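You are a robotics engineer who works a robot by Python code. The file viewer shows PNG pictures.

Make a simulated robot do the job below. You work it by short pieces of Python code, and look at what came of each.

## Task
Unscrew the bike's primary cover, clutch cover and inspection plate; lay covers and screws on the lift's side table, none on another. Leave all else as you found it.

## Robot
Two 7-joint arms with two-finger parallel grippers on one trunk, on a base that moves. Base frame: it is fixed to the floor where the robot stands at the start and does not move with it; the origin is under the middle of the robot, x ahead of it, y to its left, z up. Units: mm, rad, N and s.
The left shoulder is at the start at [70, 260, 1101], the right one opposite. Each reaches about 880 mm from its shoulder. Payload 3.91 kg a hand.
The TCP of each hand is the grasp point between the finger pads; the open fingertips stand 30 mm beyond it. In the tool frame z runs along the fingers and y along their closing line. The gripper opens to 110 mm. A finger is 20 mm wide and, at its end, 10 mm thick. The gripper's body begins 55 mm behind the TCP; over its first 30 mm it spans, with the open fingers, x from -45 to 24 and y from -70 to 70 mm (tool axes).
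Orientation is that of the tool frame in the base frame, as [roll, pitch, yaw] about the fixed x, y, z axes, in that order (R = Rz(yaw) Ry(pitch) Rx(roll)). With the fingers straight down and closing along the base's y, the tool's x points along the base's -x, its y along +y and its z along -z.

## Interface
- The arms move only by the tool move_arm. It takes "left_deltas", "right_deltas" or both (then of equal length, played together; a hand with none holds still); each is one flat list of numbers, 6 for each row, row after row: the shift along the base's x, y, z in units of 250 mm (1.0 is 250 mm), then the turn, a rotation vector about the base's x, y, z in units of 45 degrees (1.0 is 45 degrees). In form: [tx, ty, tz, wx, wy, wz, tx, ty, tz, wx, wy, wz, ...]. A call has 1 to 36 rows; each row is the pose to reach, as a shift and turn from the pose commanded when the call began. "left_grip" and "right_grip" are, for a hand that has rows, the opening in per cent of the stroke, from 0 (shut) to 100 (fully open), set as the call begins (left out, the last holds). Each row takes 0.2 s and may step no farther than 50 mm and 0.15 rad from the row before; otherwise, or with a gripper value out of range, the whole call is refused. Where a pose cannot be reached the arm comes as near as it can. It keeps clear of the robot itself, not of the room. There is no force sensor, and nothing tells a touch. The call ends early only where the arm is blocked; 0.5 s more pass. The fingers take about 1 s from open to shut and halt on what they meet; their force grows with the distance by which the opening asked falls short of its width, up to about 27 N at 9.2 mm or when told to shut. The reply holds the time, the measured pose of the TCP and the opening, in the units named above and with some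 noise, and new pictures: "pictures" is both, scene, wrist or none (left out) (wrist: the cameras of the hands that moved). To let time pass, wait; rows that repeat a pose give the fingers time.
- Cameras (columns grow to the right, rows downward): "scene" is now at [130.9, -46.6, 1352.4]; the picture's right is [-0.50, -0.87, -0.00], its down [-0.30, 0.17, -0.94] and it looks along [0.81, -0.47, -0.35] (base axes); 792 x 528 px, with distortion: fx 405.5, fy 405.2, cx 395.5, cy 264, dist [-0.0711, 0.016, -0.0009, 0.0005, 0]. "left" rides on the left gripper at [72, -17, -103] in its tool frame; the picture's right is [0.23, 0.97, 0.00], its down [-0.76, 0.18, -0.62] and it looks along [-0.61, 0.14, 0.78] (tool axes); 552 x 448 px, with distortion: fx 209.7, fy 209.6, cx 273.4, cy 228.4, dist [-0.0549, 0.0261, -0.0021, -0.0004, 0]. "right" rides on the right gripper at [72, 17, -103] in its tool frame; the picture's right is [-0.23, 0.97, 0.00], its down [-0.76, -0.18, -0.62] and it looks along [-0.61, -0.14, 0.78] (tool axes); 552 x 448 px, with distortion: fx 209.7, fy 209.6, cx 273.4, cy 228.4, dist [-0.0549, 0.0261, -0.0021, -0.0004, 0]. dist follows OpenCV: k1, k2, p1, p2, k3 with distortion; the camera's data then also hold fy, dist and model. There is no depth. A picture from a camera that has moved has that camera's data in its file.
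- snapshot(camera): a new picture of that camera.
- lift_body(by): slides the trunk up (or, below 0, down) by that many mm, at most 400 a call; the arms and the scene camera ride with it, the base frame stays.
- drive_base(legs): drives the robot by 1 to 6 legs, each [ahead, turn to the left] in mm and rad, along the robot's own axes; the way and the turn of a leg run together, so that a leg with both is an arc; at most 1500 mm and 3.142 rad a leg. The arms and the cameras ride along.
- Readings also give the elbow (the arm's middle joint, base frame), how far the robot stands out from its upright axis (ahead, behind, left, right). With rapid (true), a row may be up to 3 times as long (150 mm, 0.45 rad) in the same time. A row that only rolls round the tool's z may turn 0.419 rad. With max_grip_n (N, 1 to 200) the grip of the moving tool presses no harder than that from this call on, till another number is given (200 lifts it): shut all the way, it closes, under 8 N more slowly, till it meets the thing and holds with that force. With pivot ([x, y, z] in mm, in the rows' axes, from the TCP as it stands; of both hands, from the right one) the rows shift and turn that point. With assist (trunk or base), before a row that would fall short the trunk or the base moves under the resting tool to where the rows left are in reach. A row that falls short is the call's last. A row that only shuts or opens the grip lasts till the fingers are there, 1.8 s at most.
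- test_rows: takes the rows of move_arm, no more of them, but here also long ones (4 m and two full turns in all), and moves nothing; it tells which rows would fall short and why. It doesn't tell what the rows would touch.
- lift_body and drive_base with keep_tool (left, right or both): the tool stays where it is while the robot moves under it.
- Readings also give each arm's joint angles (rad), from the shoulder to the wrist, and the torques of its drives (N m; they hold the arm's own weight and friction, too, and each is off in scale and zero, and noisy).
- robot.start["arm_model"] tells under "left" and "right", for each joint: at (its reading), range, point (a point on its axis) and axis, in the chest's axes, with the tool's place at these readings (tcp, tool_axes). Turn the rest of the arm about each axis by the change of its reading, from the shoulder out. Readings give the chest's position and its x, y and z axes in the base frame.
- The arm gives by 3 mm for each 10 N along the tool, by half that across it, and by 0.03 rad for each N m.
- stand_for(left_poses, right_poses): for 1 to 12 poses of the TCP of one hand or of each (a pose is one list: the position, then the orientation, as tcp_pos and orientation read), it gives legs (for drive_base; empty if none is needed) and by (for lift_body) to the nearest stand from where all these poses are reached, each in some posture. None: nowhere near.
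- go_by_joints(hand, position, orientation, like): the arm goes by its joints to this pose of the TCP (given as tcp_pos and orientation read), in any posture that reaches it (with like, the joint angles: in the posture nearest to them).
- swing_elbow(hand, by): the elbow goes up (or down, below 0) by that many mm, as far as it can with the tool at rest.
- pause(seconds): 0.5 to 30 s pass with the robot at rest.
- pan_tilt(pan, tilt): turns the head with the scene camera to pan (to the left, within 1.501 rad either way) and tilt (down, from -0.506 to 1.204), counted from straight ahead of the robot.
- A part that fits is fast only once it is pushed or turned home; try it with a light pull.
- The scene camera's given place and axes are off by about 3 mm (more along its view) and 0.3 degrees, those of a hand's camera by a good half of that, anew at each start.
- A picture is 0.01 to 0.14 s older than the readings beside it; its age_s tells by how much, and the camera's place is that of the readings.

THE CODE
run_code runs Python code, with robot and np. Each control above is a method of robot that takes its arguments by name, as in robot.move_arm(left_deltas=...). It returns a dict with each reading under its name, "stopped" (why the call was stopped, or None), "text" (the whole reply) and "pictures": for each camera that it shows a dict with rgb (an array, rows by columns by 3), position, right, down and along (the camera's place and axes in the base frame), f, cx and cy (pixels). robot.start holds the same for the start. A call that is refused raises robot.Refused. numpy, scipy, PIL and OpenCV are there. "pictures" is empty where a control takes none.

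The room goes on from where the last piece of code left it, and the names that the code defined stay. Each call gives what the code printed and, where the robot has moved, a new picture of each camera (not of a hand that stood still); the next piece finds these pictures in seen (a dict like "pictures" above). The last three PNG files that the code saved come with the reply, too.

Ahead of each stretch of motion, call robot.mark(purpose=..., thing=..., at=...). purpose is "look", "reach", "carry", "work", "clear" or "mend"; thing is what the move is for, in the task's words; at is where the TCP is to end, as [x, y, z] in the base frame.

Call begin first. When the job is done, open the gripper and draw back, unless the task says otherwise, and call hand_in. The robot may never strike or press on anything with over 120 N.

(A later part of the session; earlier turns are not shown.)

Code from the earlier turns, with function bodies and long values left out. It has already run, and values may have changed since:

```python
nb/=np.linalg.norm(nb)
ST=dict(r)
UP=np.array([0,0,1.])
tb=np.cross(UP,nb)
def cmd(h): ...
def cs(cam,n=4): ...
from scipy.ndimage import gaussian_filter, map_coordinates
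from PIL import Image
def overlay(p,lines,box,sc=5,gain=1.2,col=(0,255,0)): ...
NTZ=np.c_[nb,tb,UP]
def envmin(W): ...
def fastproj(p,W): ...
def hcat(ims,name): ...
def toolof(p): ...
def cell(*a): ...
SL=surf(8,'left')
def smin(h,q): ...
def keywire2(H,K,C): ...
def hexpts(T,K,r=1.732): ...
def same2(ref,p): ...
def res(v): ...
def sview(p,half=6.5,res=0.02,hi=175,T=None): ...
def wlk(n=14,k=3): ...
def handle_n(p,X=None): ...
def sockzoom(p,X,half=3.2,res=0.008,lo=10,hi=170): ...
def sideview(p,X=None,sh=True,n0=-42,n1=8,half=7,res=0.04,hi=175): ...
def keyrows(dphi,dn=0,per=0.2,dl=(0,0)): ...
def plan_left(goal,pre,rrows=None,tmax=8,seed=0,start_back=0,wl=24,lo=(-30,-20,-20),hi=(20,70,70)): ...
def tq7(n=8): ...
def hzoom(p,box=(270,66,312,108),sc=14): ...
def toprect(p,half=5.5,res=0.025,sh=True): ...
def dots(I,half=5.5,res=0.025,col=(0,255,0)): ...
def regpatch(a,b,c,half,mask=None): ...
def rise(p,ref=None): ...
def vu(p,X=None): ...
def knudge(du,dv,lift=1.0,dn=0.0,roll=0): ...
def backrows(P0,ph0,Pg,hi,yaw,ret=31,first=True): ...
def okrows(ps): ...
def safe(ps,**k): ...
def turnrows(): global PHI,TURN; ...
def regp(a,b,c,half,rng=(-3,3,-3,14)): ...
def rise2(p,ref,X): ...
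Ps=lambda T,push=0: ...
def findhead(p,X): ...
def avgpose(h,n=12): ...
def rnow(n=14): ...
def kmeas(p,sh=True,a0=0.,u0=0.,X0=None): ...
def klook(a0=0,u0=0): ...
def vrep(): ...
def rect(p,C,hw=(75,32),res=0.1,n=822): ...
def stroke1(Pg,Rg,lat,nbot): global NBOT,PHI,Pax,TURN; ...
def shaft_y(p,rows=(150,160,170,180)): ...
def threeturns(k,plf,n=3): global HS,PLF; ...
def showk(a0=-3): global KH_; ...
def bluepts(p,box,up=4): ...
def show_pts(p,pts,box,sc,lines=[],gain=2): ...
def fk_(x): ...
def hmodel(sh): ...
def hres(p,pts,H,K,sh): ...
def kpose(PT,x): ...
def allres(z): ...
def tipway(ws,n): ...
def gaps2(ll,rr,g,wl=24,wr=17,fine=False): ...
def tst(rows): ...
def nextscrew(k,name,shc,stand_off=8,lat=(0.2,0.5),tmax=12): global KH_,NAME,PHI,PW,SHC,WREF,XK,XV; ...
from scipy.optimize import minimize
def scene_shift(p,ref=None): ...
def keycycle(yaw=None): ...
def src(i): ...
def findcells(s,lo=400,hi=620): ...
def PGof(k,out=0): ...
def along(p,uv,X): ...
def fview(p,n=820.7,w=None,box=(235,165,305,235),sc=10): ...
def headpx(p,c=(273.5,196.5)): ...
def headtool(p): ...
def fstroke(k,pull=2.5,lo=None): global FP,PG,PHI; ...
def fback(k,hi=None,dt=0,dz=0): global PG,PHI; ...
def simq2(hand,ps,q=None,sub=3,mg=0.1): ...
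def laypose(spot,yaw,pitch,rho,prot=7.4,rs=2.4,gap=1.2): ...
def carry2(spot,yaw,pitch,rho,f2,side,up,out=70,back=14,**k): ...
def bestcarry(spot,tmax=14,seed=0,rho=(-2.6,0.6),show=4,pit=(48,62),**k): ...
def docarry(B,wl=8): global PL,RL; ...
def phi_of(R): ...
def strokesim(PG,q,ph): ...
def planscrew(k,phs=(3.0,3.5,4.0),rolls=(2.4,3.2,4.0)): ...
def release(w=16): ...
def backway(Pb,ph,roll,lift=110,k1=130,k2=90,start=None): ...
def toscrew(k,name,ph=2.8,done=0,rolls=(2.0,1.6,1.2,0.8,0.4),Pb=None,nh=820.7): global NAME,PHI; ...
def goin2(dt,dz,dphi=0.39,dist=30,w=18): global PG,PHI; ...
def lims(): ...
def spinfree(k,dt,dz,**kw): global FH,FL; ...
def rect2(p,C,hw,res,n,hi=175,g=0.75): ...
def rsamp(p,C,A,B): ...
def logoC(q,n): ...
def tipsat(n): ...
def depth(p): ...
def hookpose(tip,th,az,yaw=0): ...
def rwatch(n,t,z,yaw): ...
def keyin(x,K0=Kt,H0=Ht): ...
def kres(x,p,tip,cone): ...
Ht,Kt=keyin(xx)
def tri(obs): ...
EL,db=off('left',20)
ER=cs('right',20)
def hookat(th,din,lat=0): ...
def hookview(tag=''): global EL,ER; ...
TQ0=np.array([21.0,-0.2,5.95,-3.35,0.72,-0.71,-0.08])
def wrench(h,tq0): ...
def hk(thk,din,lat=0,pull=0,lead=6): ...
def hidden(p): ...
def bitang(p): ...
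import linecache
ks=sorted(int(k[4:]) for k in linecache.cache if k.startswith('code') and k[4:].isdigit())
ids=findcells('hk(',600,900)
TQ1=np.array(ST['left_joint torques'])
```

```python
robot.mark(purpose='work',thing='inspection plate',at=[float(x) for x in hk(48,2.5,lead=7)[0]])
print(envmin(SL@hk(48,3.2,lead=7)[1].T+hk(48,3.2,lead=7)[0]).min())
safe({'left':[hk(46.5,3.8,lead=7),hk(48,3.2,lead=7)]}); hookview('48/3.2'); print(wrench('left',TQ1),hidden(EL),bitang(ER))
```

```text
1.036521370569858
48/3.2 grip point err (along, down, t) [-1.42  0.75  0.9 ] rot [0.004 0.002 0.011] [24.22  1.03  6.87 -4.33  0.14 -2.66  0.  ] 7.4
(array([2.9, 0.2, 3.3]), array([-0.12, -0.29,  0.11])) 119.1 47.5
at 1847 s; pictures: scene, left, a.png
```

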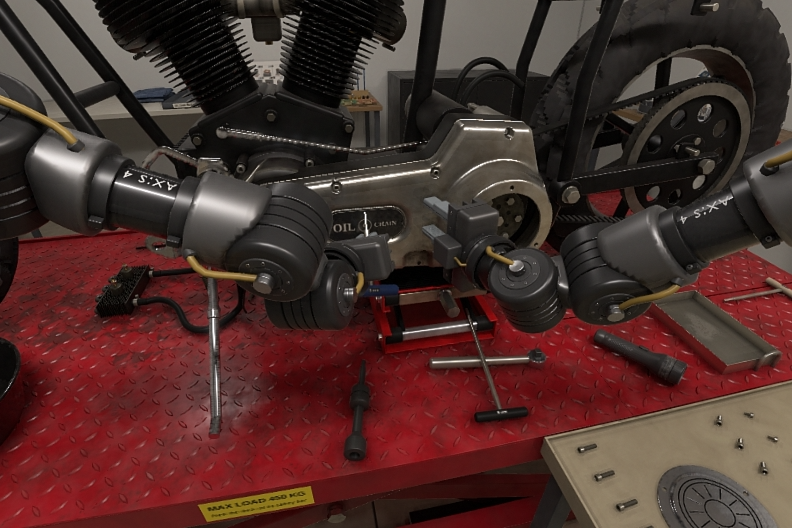

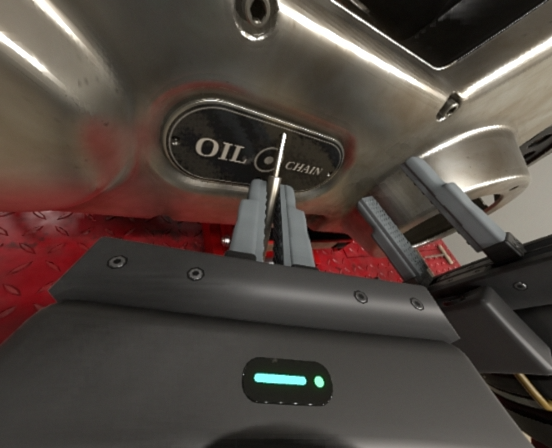

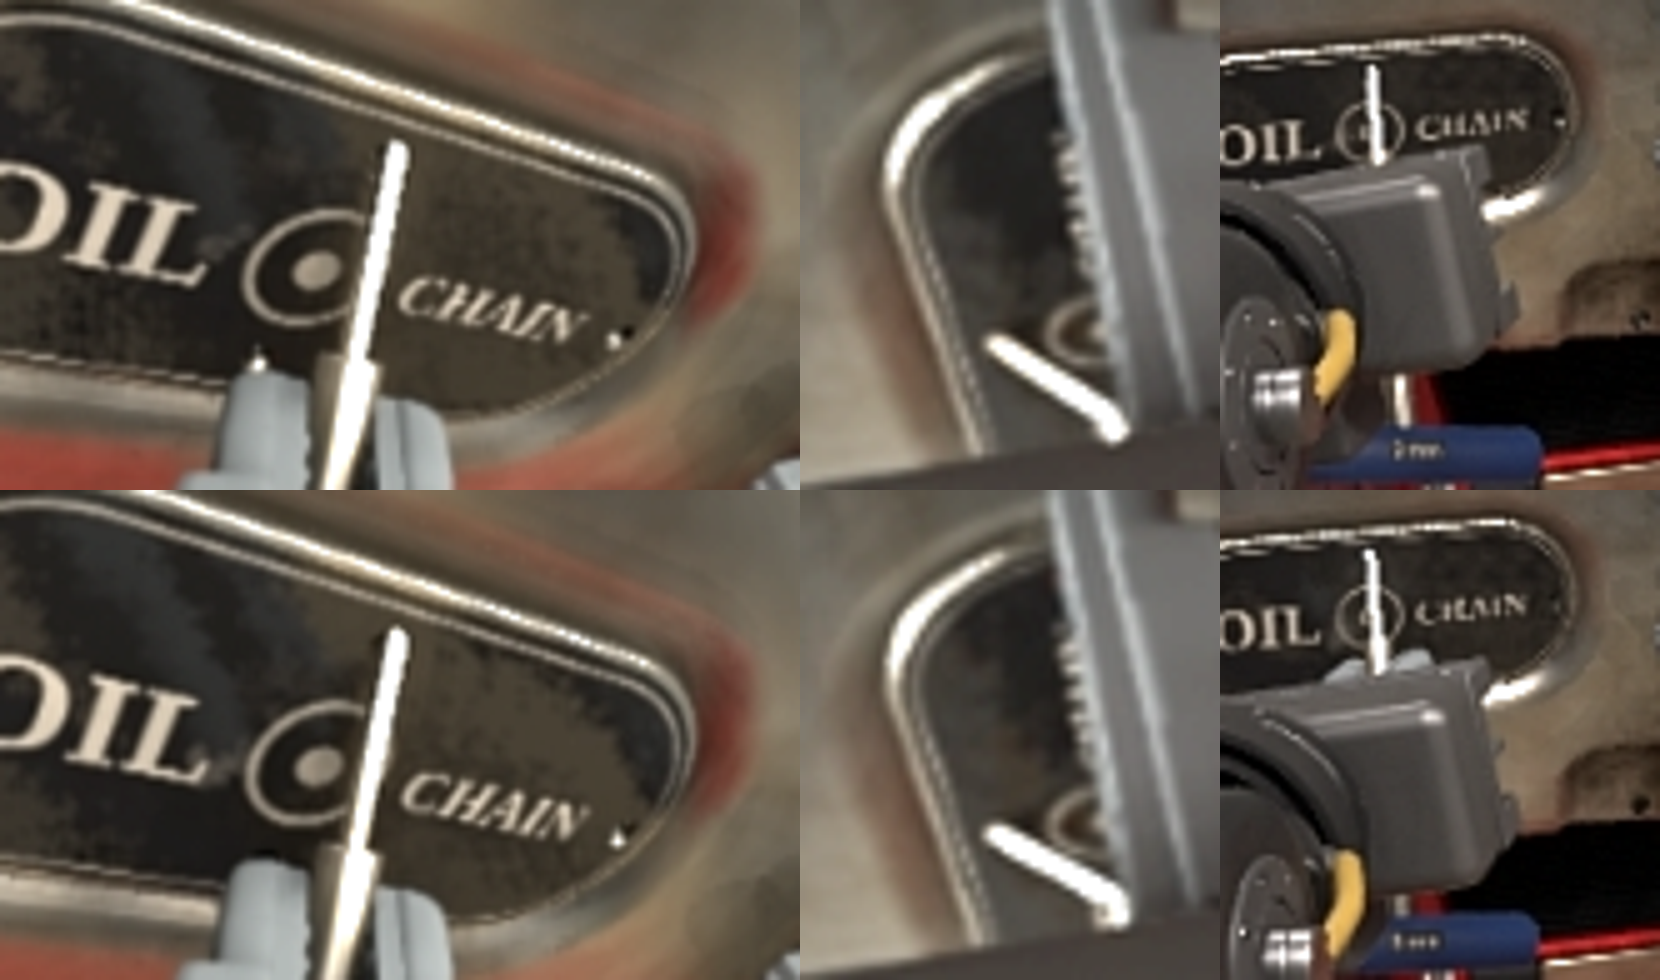

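```python
robot.mark(purpose='work',thing='inspection plate',at=[float(x) for x in hk(30,5.5)[0]])
safe({'left':[hk(44,2.6,lead=6.5),hk(38,2.4),hk(32,2.6),hk(30,3.6),hk(30,4.8),hk(30,5.8)]}); hookview('30/5.8'); print(wrench('left',TQ0),hidden(EL),bitang(ER))
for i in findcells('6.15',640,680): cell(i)
```

```text
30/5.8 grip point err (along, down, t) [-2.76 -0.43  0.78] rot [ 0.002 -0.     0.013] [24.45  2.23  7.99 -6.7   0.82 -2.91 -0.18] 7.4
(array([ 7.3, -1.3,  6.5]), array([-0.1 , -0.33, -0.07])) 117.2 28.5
at 1848 s; pictures: scene, left, a.png
```

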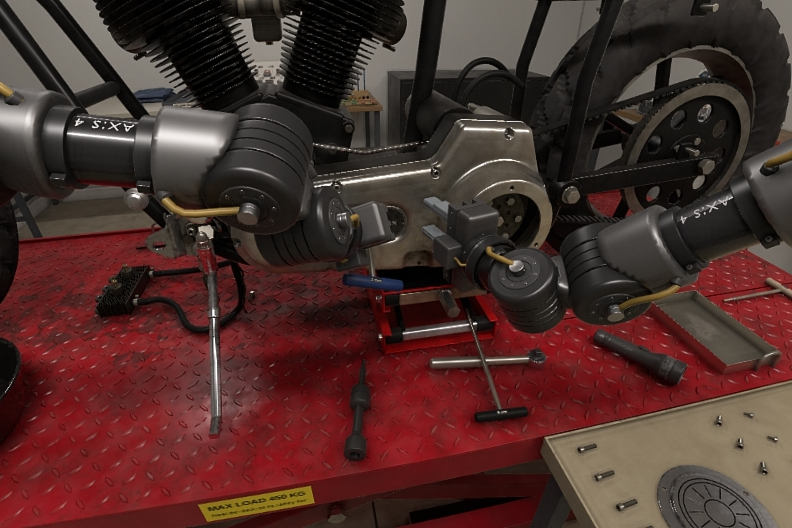

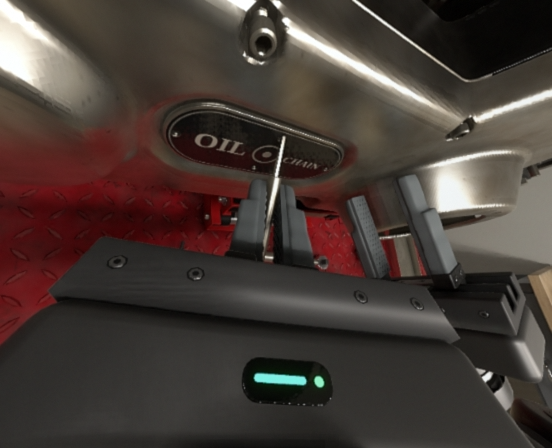

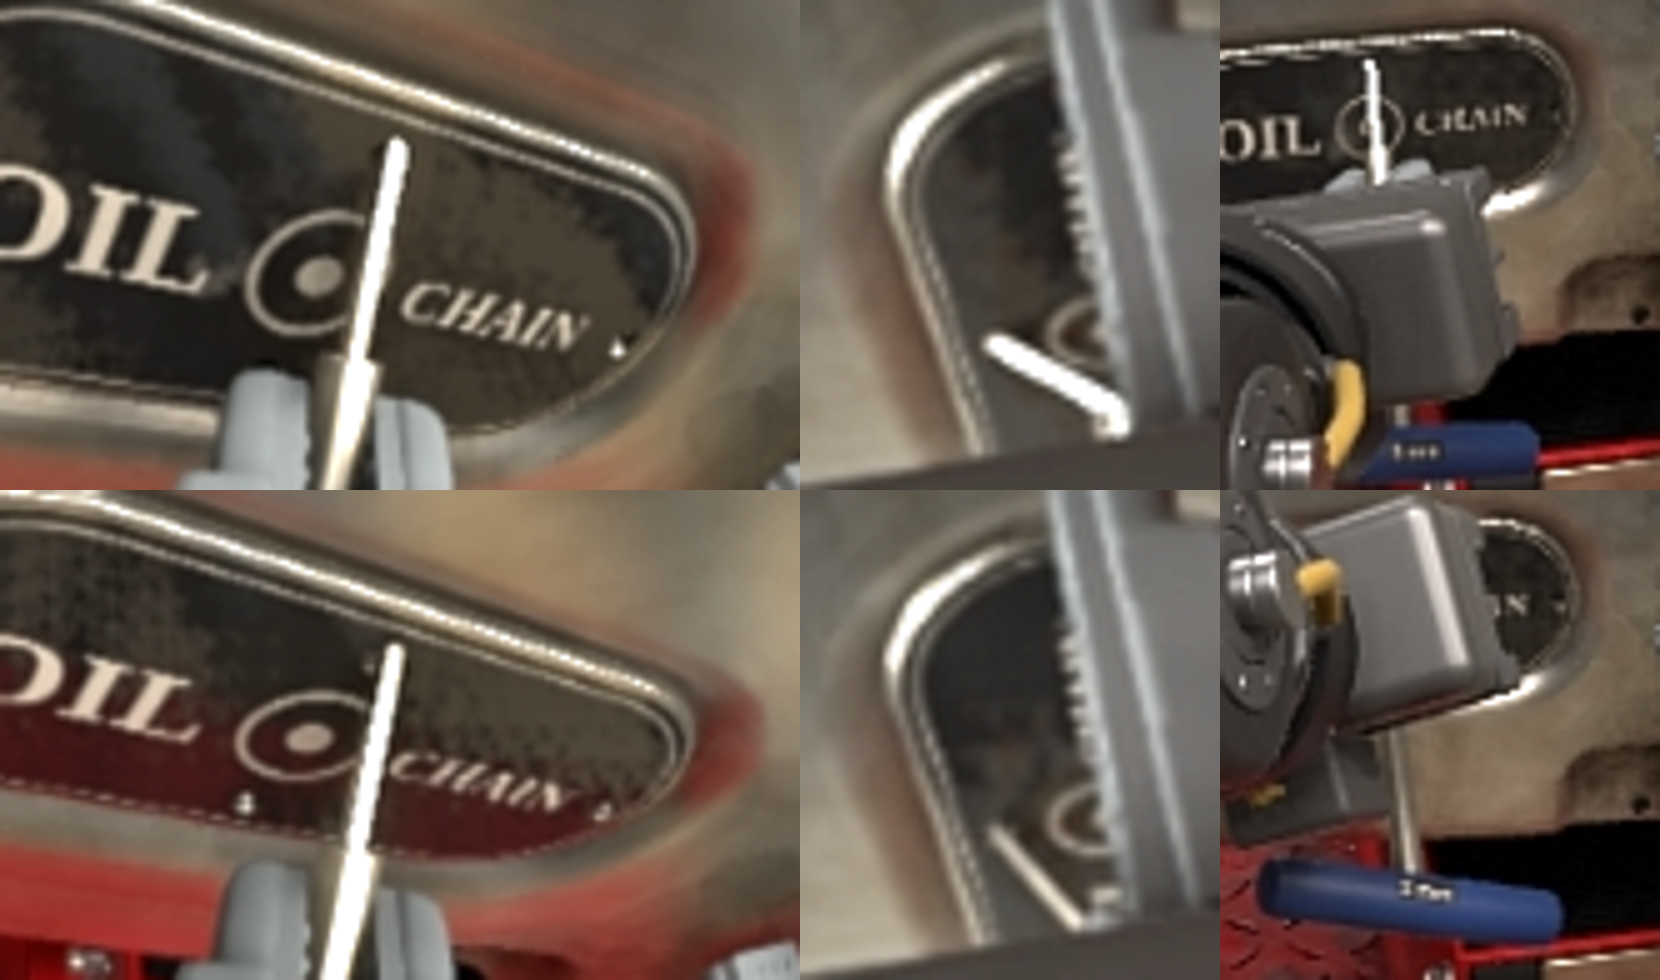

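```python
def hstate(tag):
    global EL,ER
    EL=cs('left',12); ER=cs('right',12); Pt,Rt=toolof(EL); Pc,Rc=cmd('left'); a=Rc@Kt[:,2]; dn=np.cross(tb,a); B=np.c_[a,dn,tb]; g=np.array([0,0,19.])
    e=((Pt+Rt@g-Pc-Rc@g)@B); F,M=wrench('left',(TQ0+np.array([21.71,0.3,6.55,-2.53,0.34,-1.51,-0.05]))/2); ba=bitang(ER); hd=hidden(EL)
    print(tag,'err',e.round(2),'F',F,'F(along,down)',((NTZ@F)@B[:,:2]).round(1),'M',M,'bit',ba,'hid',round(120.3-hd,1)); return e,F,ba,hd
robot.mark(purpose='work',thing='inspection plate',at=[float(x) for x in hk(38,3.6)[0]])
for th,di in((32,4.6),(34,4.2),(36,3.9),(38,3.7)):
    safe({'left':[hk(th,di,lead=6.5)]}); e,F,ba,hd=hstate(str(th))
    if th-ba>3.4: break
hookview('x')
```

```text
32 err [-2.29 -0.05  1.45] F [ 5.6 -1.1  3.4] F(along,down) [6.5 0.8] M [-0.09 -0.09 -0.22] bit 31.0 hid 3.0
34 err [-1.7  -0.09  1.06] F [ 5.9 -3.2  2.1] F(along,down) [5.9 2.2] M [ 0.08 -0.13  0.07] bit 33.0 hid 2.8
36 err [-1.42 -1.57  1.06] F [ 4.4 -1.4  4.2] F(along,down) [ 6.1 -0.1] M [ 0.07 -0.14  0.02] bit 35.5 hid 2.8
38 err [-1.7  -0.76  1.19] F [2.  0.3 4.7] F(along,down) [ 4.7 -2. ] M [ 0.   -0.1  -0.01] bit 37.5 hid 2.7
x grip point err (along, down, t) [-1.7  -0.76  1.19] rot [-0.001 -0.003  0.011] [24.22  1.1   7.4  -4.46  0.49 -2.19 -0.11] 7.4
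at 1850 s; pictures: scene, left, a.png
```

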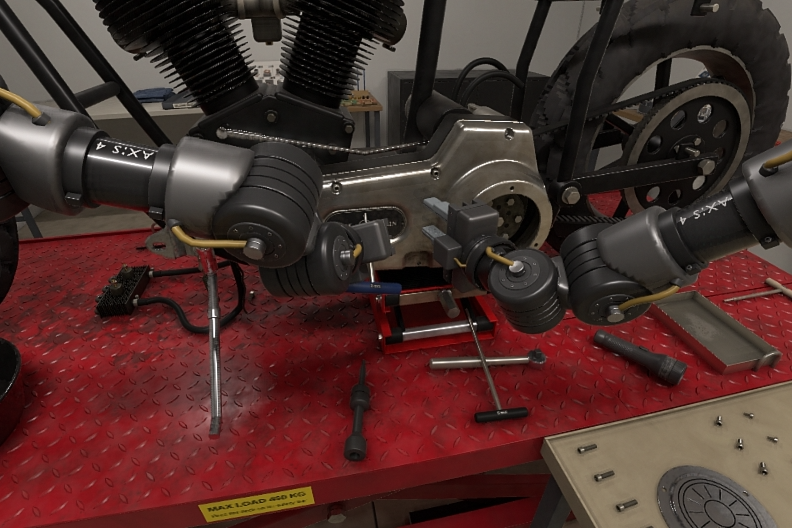

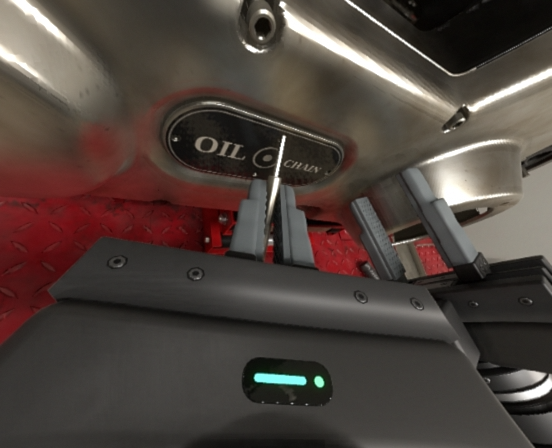

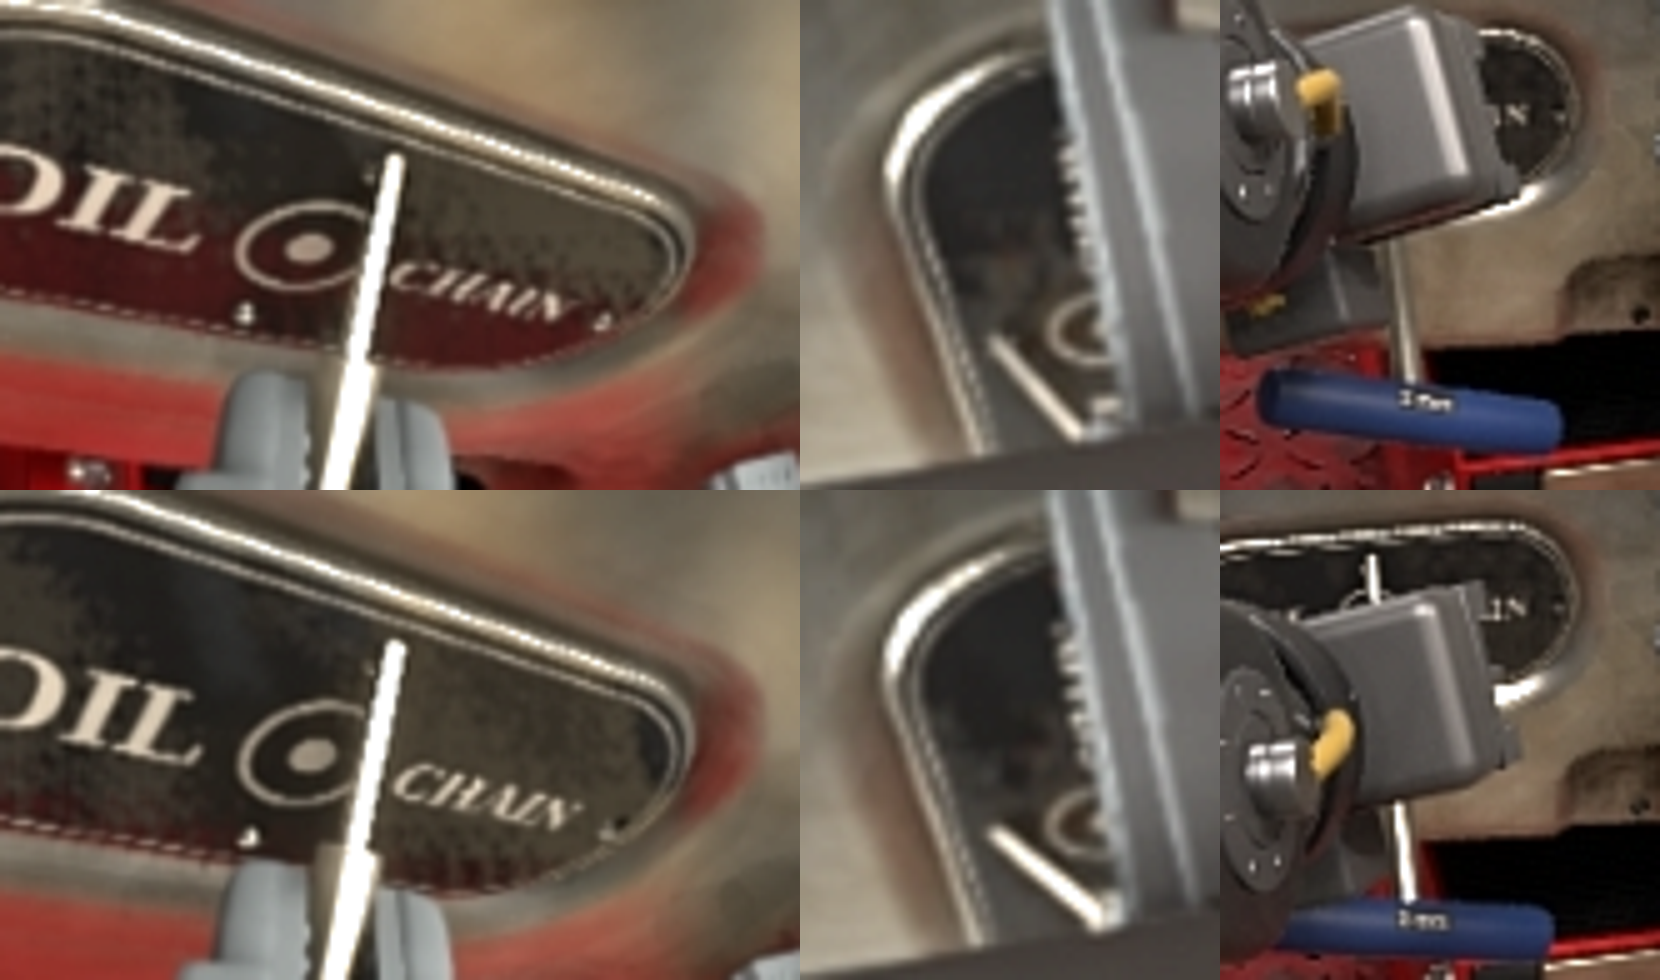

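```python
robot.mark(purpose='work',thing='inspection plate',at=[float(x) for x in hk(44,3.7)[0]])
for th,di in((40,3.8),(42,3.8),(44,3.8)):
    safe({'left':[hk(th,di,lead=6.5)]}); e,F,ba,hd=hstate(str(th))
    if th-ba>2.4: break
hookview('x')
```

```text
40 err [-0.05 -0.14  0.88] F [3.1 0.4 4. ] F(along,down) [ 5.  -0.5] M [-0.16 -0.45 -0.12] bit 39.0 hid 2.7
42 err [-0.57  0.49  0.72] F [2.9 0.7 5.1] F(along,down) [ 5.7 -1.2] M [-0.1  -0.36  0.01] bit 41.0 hid 2.7
44 err [-0.33  0.02  0.97] F [3.1 0.4 5. ] F(along,down) [ 5.8 -0.8] M [-0.01 -0.4   0.26] bit 42.5 hid 2.7
x grip point err (along, down, t) [-0.33  0.02  0.97] rot [ 0.001 -0.002  0.014] [24.9   0.72  6.96 -5.24  0.11 -2.71 -0.09] 7.4
at 1852 s; pictures: scene, left, a.png
```

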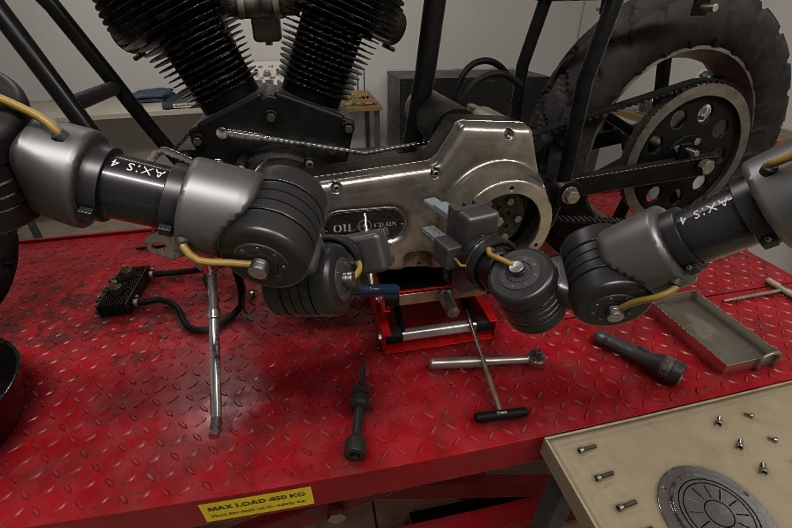

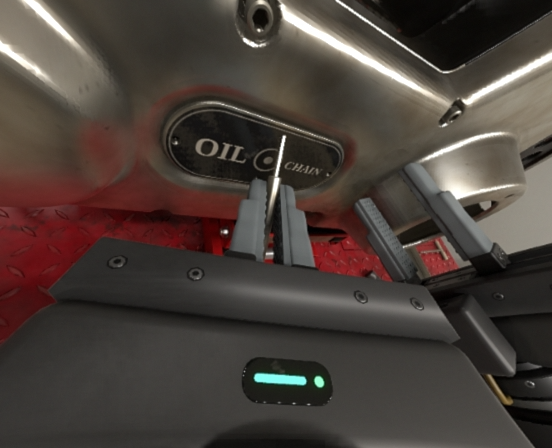

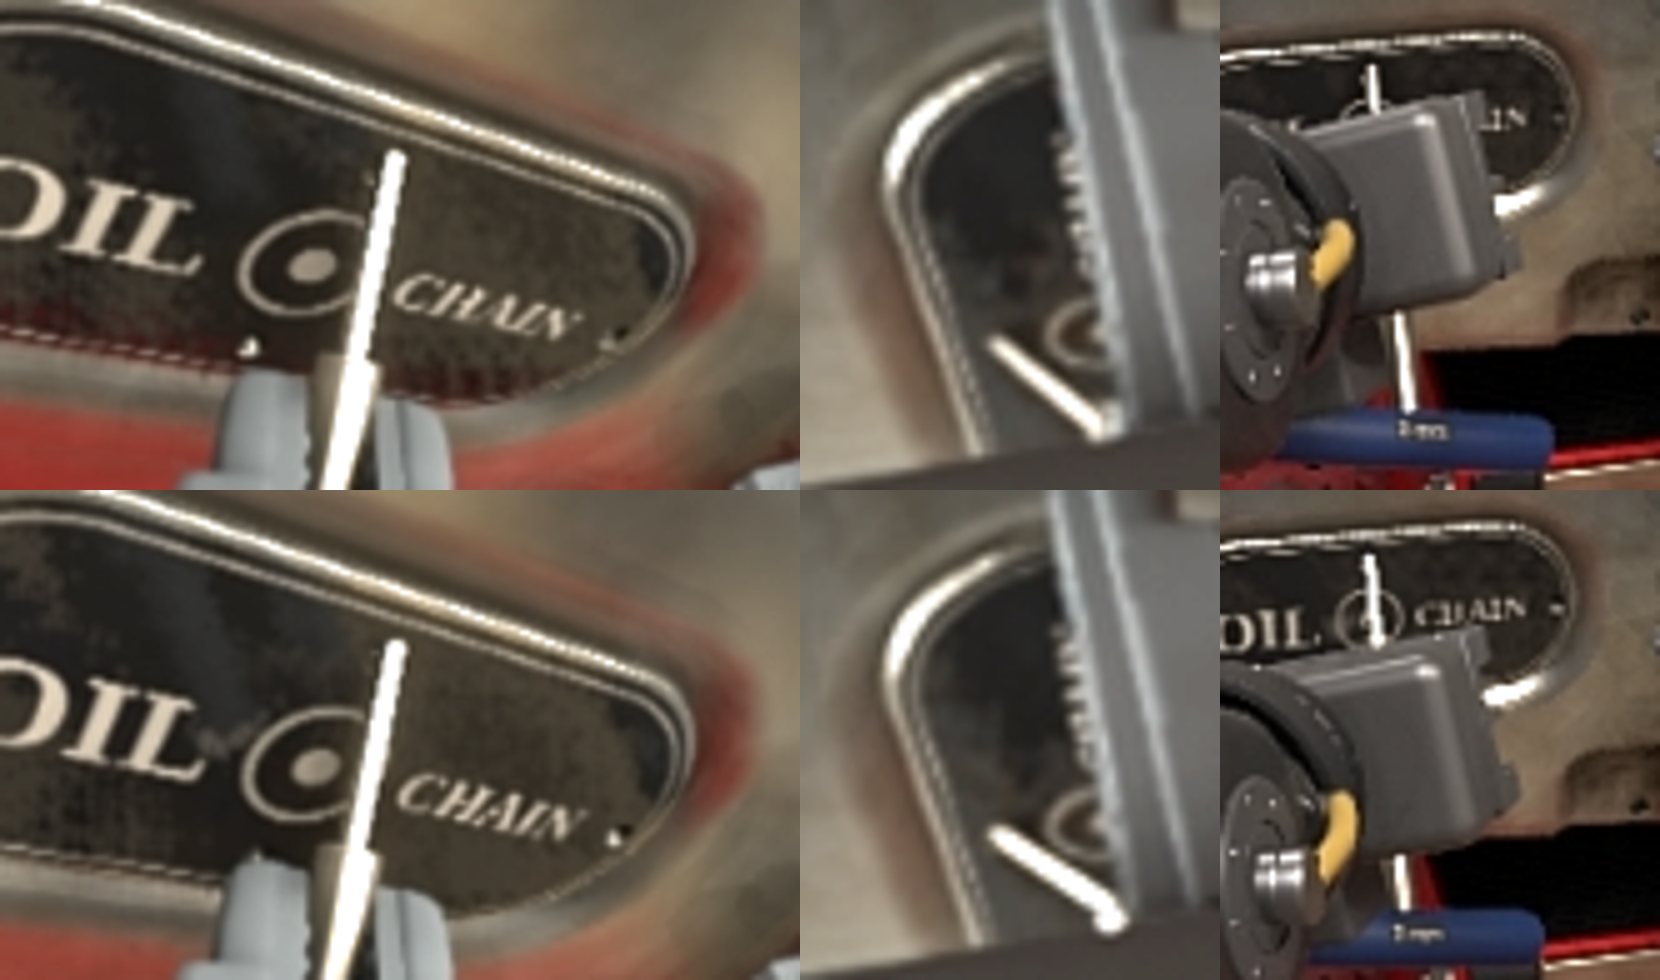

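```python
robot.mark(purpose='work',thing='inspection plate',at=[float(x) for x in hk(48,3.5)[0]])
for th,di in((46,3.7),(47.5,3.5)):
    safe({'left':[hk(th,di,lead=7)]}); e,F,ba,hd=hstate(str(th))
    if th-ba>2.4: break
hookview('x')
```

```text
46 err [-0.91 -0.93  1.48] F [3.1 1.2 4.2] F(along,down) [ 5.2 -0.1] M [-0.2  -0.62 -0.05] bit 45.0 hid 1.9
47.5 err [-0.8  -0.75  1.39] F [1.8 1.1 5.1] F(along,down) [ 5.2 -1.5] M [-0.1  -0.44  0.05] bit 46.0 hid 1.8
x grip point err (along, down, t) [-0.8  -0.75  1.39] rot [ 0.005 -0.     0.012] [24.63  1.19  7.23 -4.67  0.28 -2.71 -0.13] 7.4
at 1853 s; pictures: scene, left, a.png
```

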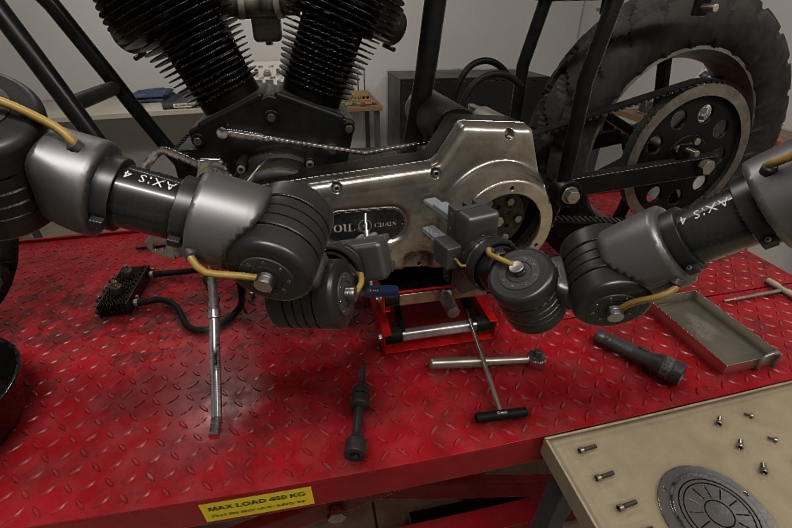

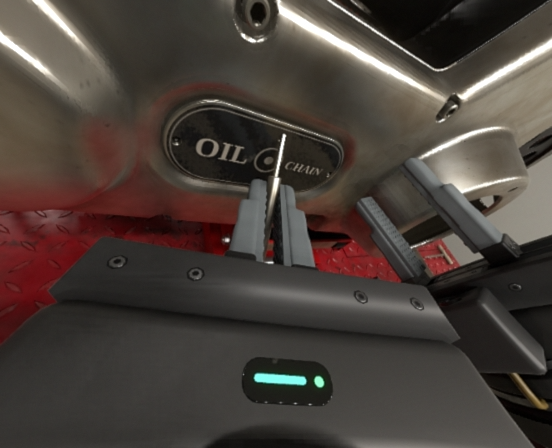

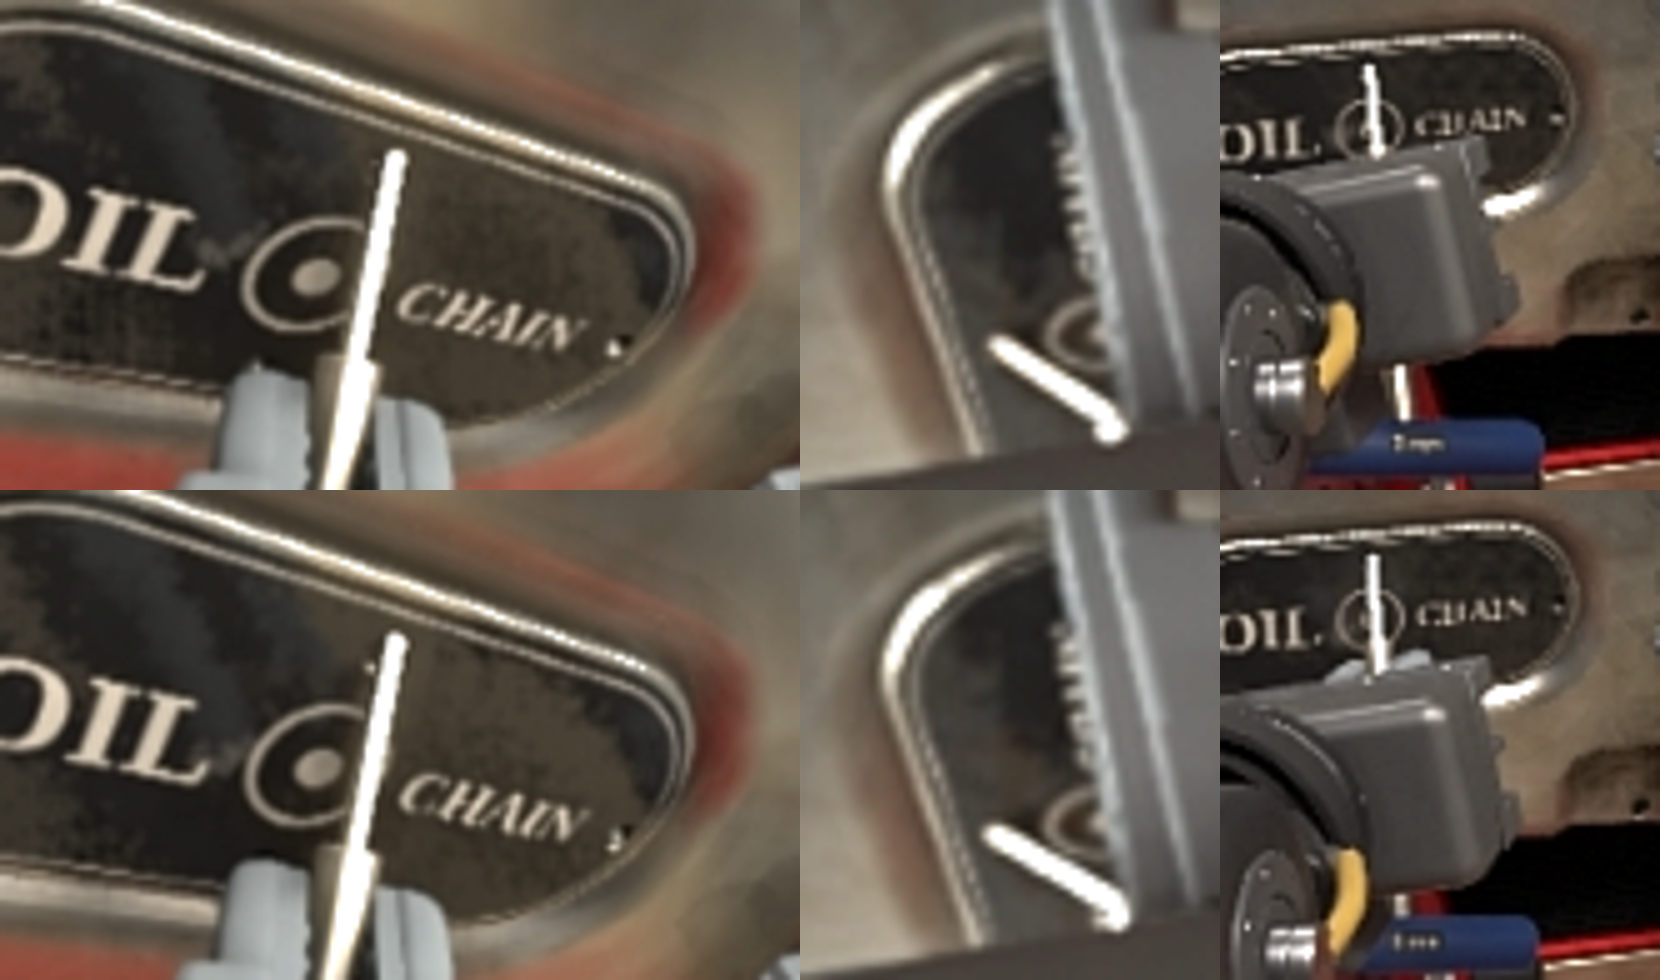

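```python
def bitrel(p):
    """t of the bit at the hole, from the logo's centre, both out of one picture"""
    im=np.asarray(p['rgb'],np.float32).mean(-1); P_,R_=toolof(p); s=np.arange(103,112,0.25); L=P_+(Ht+s[:,None]*Kt[:,2])@R_.T; os_=np.arange(-5,5,0.05)
    pr=np.array([map_coordinates(im,fastproj(p,L+tb*o)[:,::-1].T,order=3).mean() for o in os_]); w=np.clip(pr-(pr.max()+np.median(pr))/2,0,None); o=(w*os_).sum()/w.sum()
    C=logoC(p,825.4); tip=P_+R_@(Ht+Kt[:,2]*118)+tb*o; return round(float((tip-C)@tb),2),round(o,2)
def hkt(th,di,dt,lat=0):
    P,R=hk(th,di,lat); return P+tb*dt,R
robot.mark(purpose='look',thing='gauge the inspection plate\'s screw hole',at=[float(x) for x in hk(19,2.0)[0]])
safe({'left':[hk(44,3),hk(37,2.4),hk(30,2.1),hk(24,1.9),hk(19,1.8)]}); hstate('19'); print(bitrel(EL)); G0=[EL]
for dt in(3.0,-4.2):
    safe({'left':[hkt(19,1.8,dt*0.3),hkt(19,1.8,dt)]}); hstate(str(dt)); print(bitrel(EL)); G0.append(EL)
hcat([overlay(q,[],(240,115,320,180),7,gain=1.8) for q in G0],'a.png')
```

```text
19 err [ 0.24 -2.54  1.34] F [ 2.7 -1.5 -0.2] F(along,down) [2.4 1.3] M [-0.04  0.21 -0.11] bit 17.5 hid -1.8
(1.36, np.float64(-0.12))
3.0 err [ 0.75 -2.3   0.76] F [ 2.1 -0.1 -2.5] F(along,down) [0.8 3.2] M [-0.1   0.1  -0.14] bit 17.5 hid -1.4
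(2.79, np.float64(-0.12))
-4.2 err [-0.83 -1.34  4.38] F [ 2.2 -5.6  0. ] F(along,down) [2.  0.9] M [ 0.08  0.   -0.15] bit 18.0 hid -1.7
(2.05, np.float64(0.0))
at 1856 s; pictures: scene, left, a.png
```

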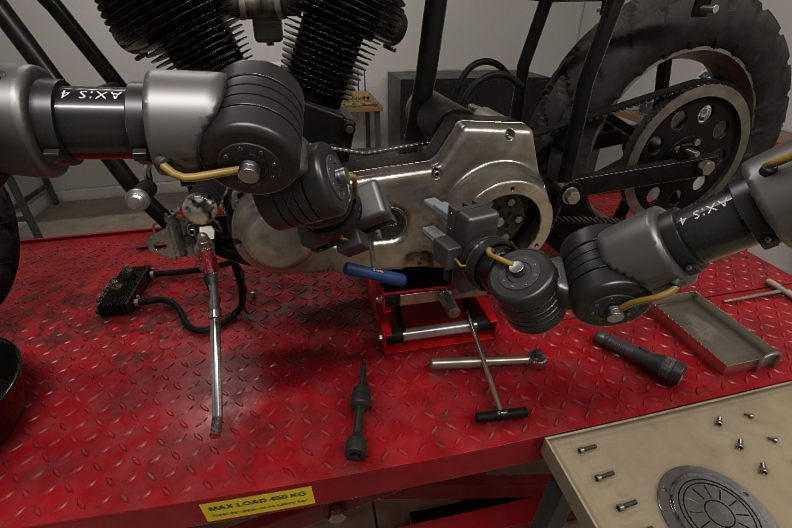

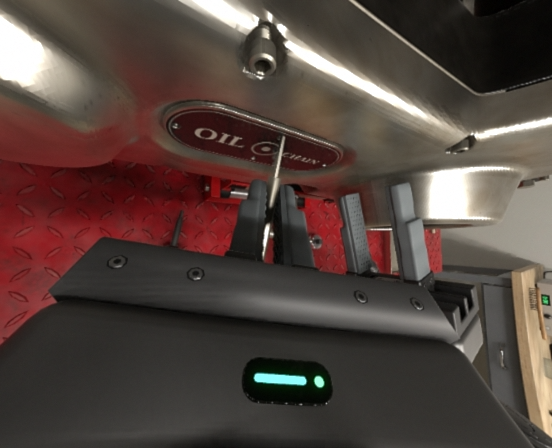

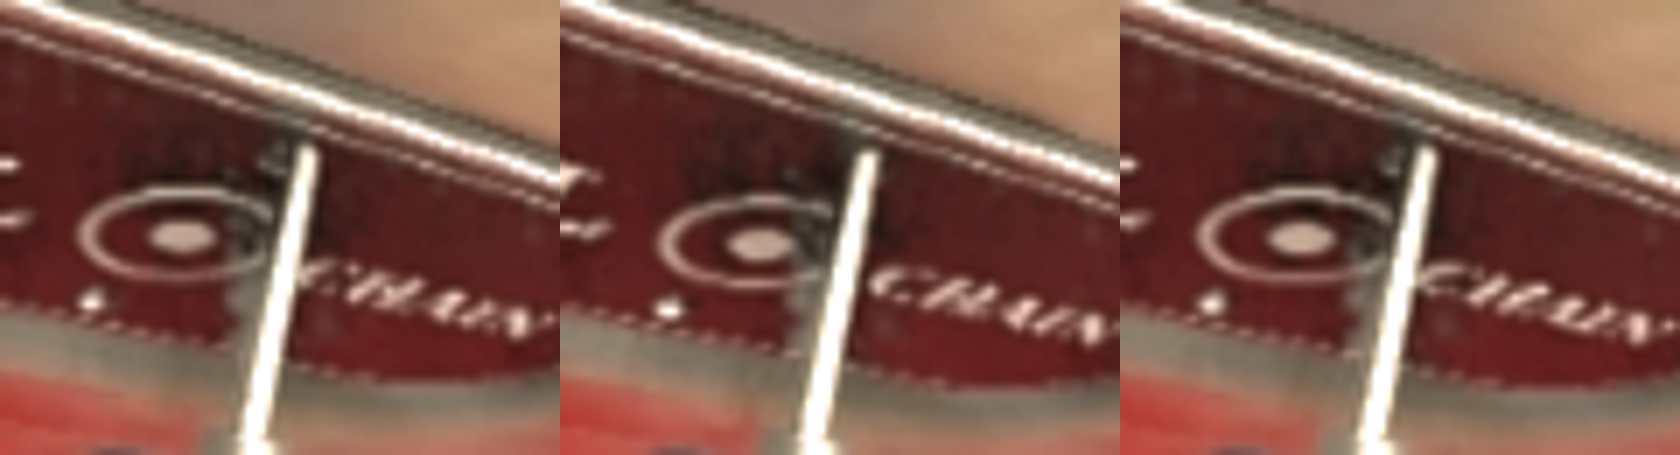

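```python
def shift(p,q,box=(248,138,278,160)):
    a=np.asarray(p['rgb'],np.float32).mean(-1); b=np.asarray(q['rgb'],np.float32).mean(-1); Y,X=np.mgrid[box[1]:box[3]:0.5,box[0]:box[2]:0.5]; m=X<276-(Y-138)*0.2
    T=map_coordinates(a,[Y[m],X[m]],order=3); T-=T.mean()
    def f(d): S=map_coordinates(b,[Y[m]+d[1],X[m]+d[0]],order=3); S-=S.mean(); return -(S@T)/np.sqrt((S@S)*(T@T))
    r=min((minimize(f,[x,x*0.3],method='Nelder-Mead',options=dict(xatol=0.01,initial_simplex=np.array([x,x*.3])+np.array([[0,0],[.5,0],[0,.5]]))) for x in(-3,0,3)),key=lambda r:r.fun)
    C=logoC(p,825.4); J=np.c_[fastproj(p,np.array([C+tb]))[0]-fastproj(p,np.array([C]))[0],fastproj(p,np.array([C+UP]))[0]-fastproj(p,np.array([C]))[0]]; return r.x.round(2),(-np.linalg.solve(J,r.x)).round(2),round(-r.fun,2)
safe({'left':[hkt(19,1.8,1),hkt(19,1.8,4.5),hkt(19,1.8,7)]}); hstate('7'); G0.append(EL)
for q in G0: print(shift(G0[2],q),bitrel(q))
hcat([overlay(q,[],(240,115,320,180),7,gain=1.8) for q in G0[1:]],'a.png')
```

```text
7 err [-0.7  -0.87 -3.32] F [-0.6  4.9 -1. ] F(along,down) [-1.   0.7] M [-0.13  0.21 -0.05] bit 16.0 hid -2.2
(array([ 0.11, -0.23]), array([-0.12, -0.36]), np.float64(0.98)) (1.36, np.float64(-0.12))
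(array([2.76, 0.96]), array([2.45, 0.32]), np.float64(0.93)) (2.79, np.float64(-0.12))
(array([0., 0.]), array([0., 0.]), np.float64(1.0)) (2.05, np.float64(0.0))
(array([3.41, 0.07]), array([ 2.12, -1.16]), np.float64(0.93)) (3.07, np.float64(-0.3))
at 1857 s; pictures: scene, left, a.png
```

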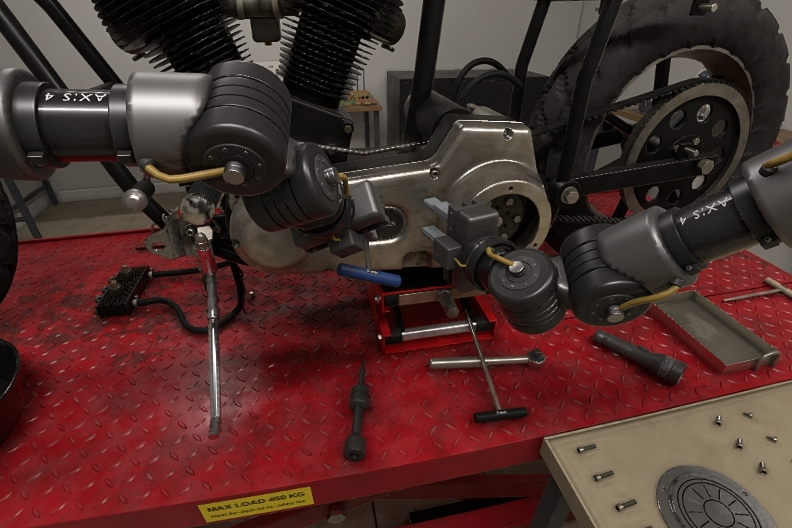

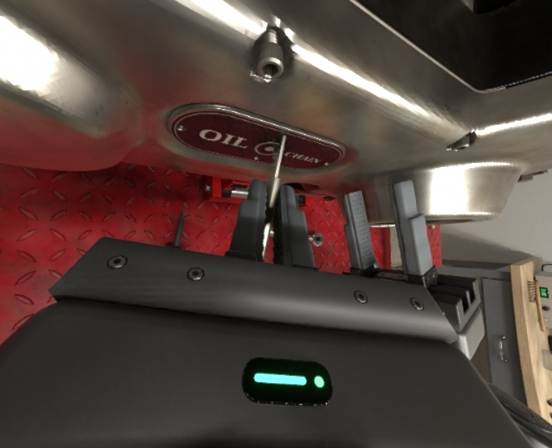

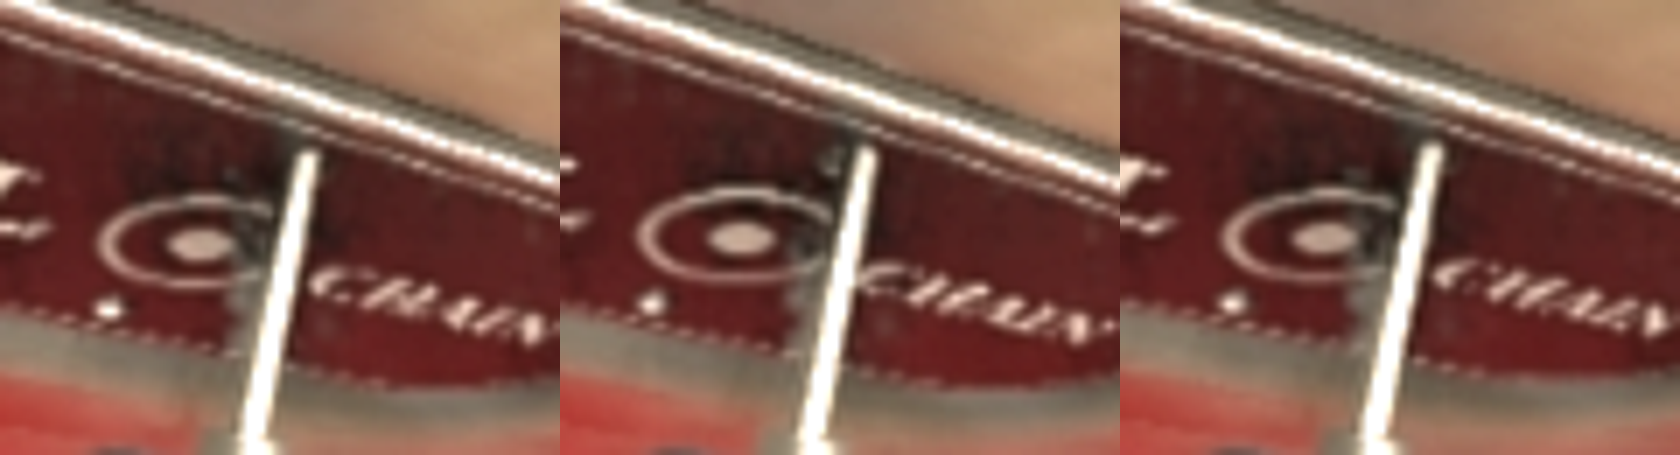

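```python
def hk2(th,di,pn=0,dt=1.6,lat=0):
    P,R=hk(th,di,lat,lead=6.5); return P+tb*dt-nb*pn,R
robot.mark(purpose='work',thing='inspection plate',at=[float(x) for x in hk2(39,2.5,3)[0]])
safe({'left':[hk2(19,2.2,dt=3),hk2(22,3.4),hk2(25,4.6),hk2(28,5.0),hk2(31,4.8),hk2(35,4.3),hk2(39,3.8)]}); hstate('39'); A0=(EL,ER)
safe({'left':[hk2(39.3,2.8),hk2(39.5,1.8),hk2(39.5,1.0)]}); hstate('ease'); A1=(EL,ER)
safe({'left':[hk2(39.7,0.2,0.4),hk2(40,-0.5,0.8)]}); hstate('pull'); A2=(EL,ER)
I=Image.new('RGB',(1680,980))
for k,(a,b) in enumerate((A0,A1,A2)): I.paste(overlay(a,[],(240,112,320,182),7,gain=1.8),(560*k,0)); I.paste(overlay(b,[],(262,190,322,260),7,gain=2.2),(560*k,490))
I.save('a.png')
```

```text
39 err [-0.71 -0.99  1.71] F [ 2.4 -0.2  2.7] F(along,down) [ 3.6 -0.2] M [-0.08 -0.24  0.03] bit 38.0 hid 3.1
ease err [ 1.13 -0.62  0.91] F [-2.8  1.9 -1.5] F(along,down) [-3. -1.] M [-0.09 -0.34  0.23] bit 38.5 hid 3.1
pull err [-0.4  -1.76  0.92] F [-0.5  1.3 -3. ] F(along,down) [-2.5  1.7] M [-0.14 -0.4   0.28] bit 38.5 hid 0.5
at 1860 s; pictures: scene, left, a.png
```

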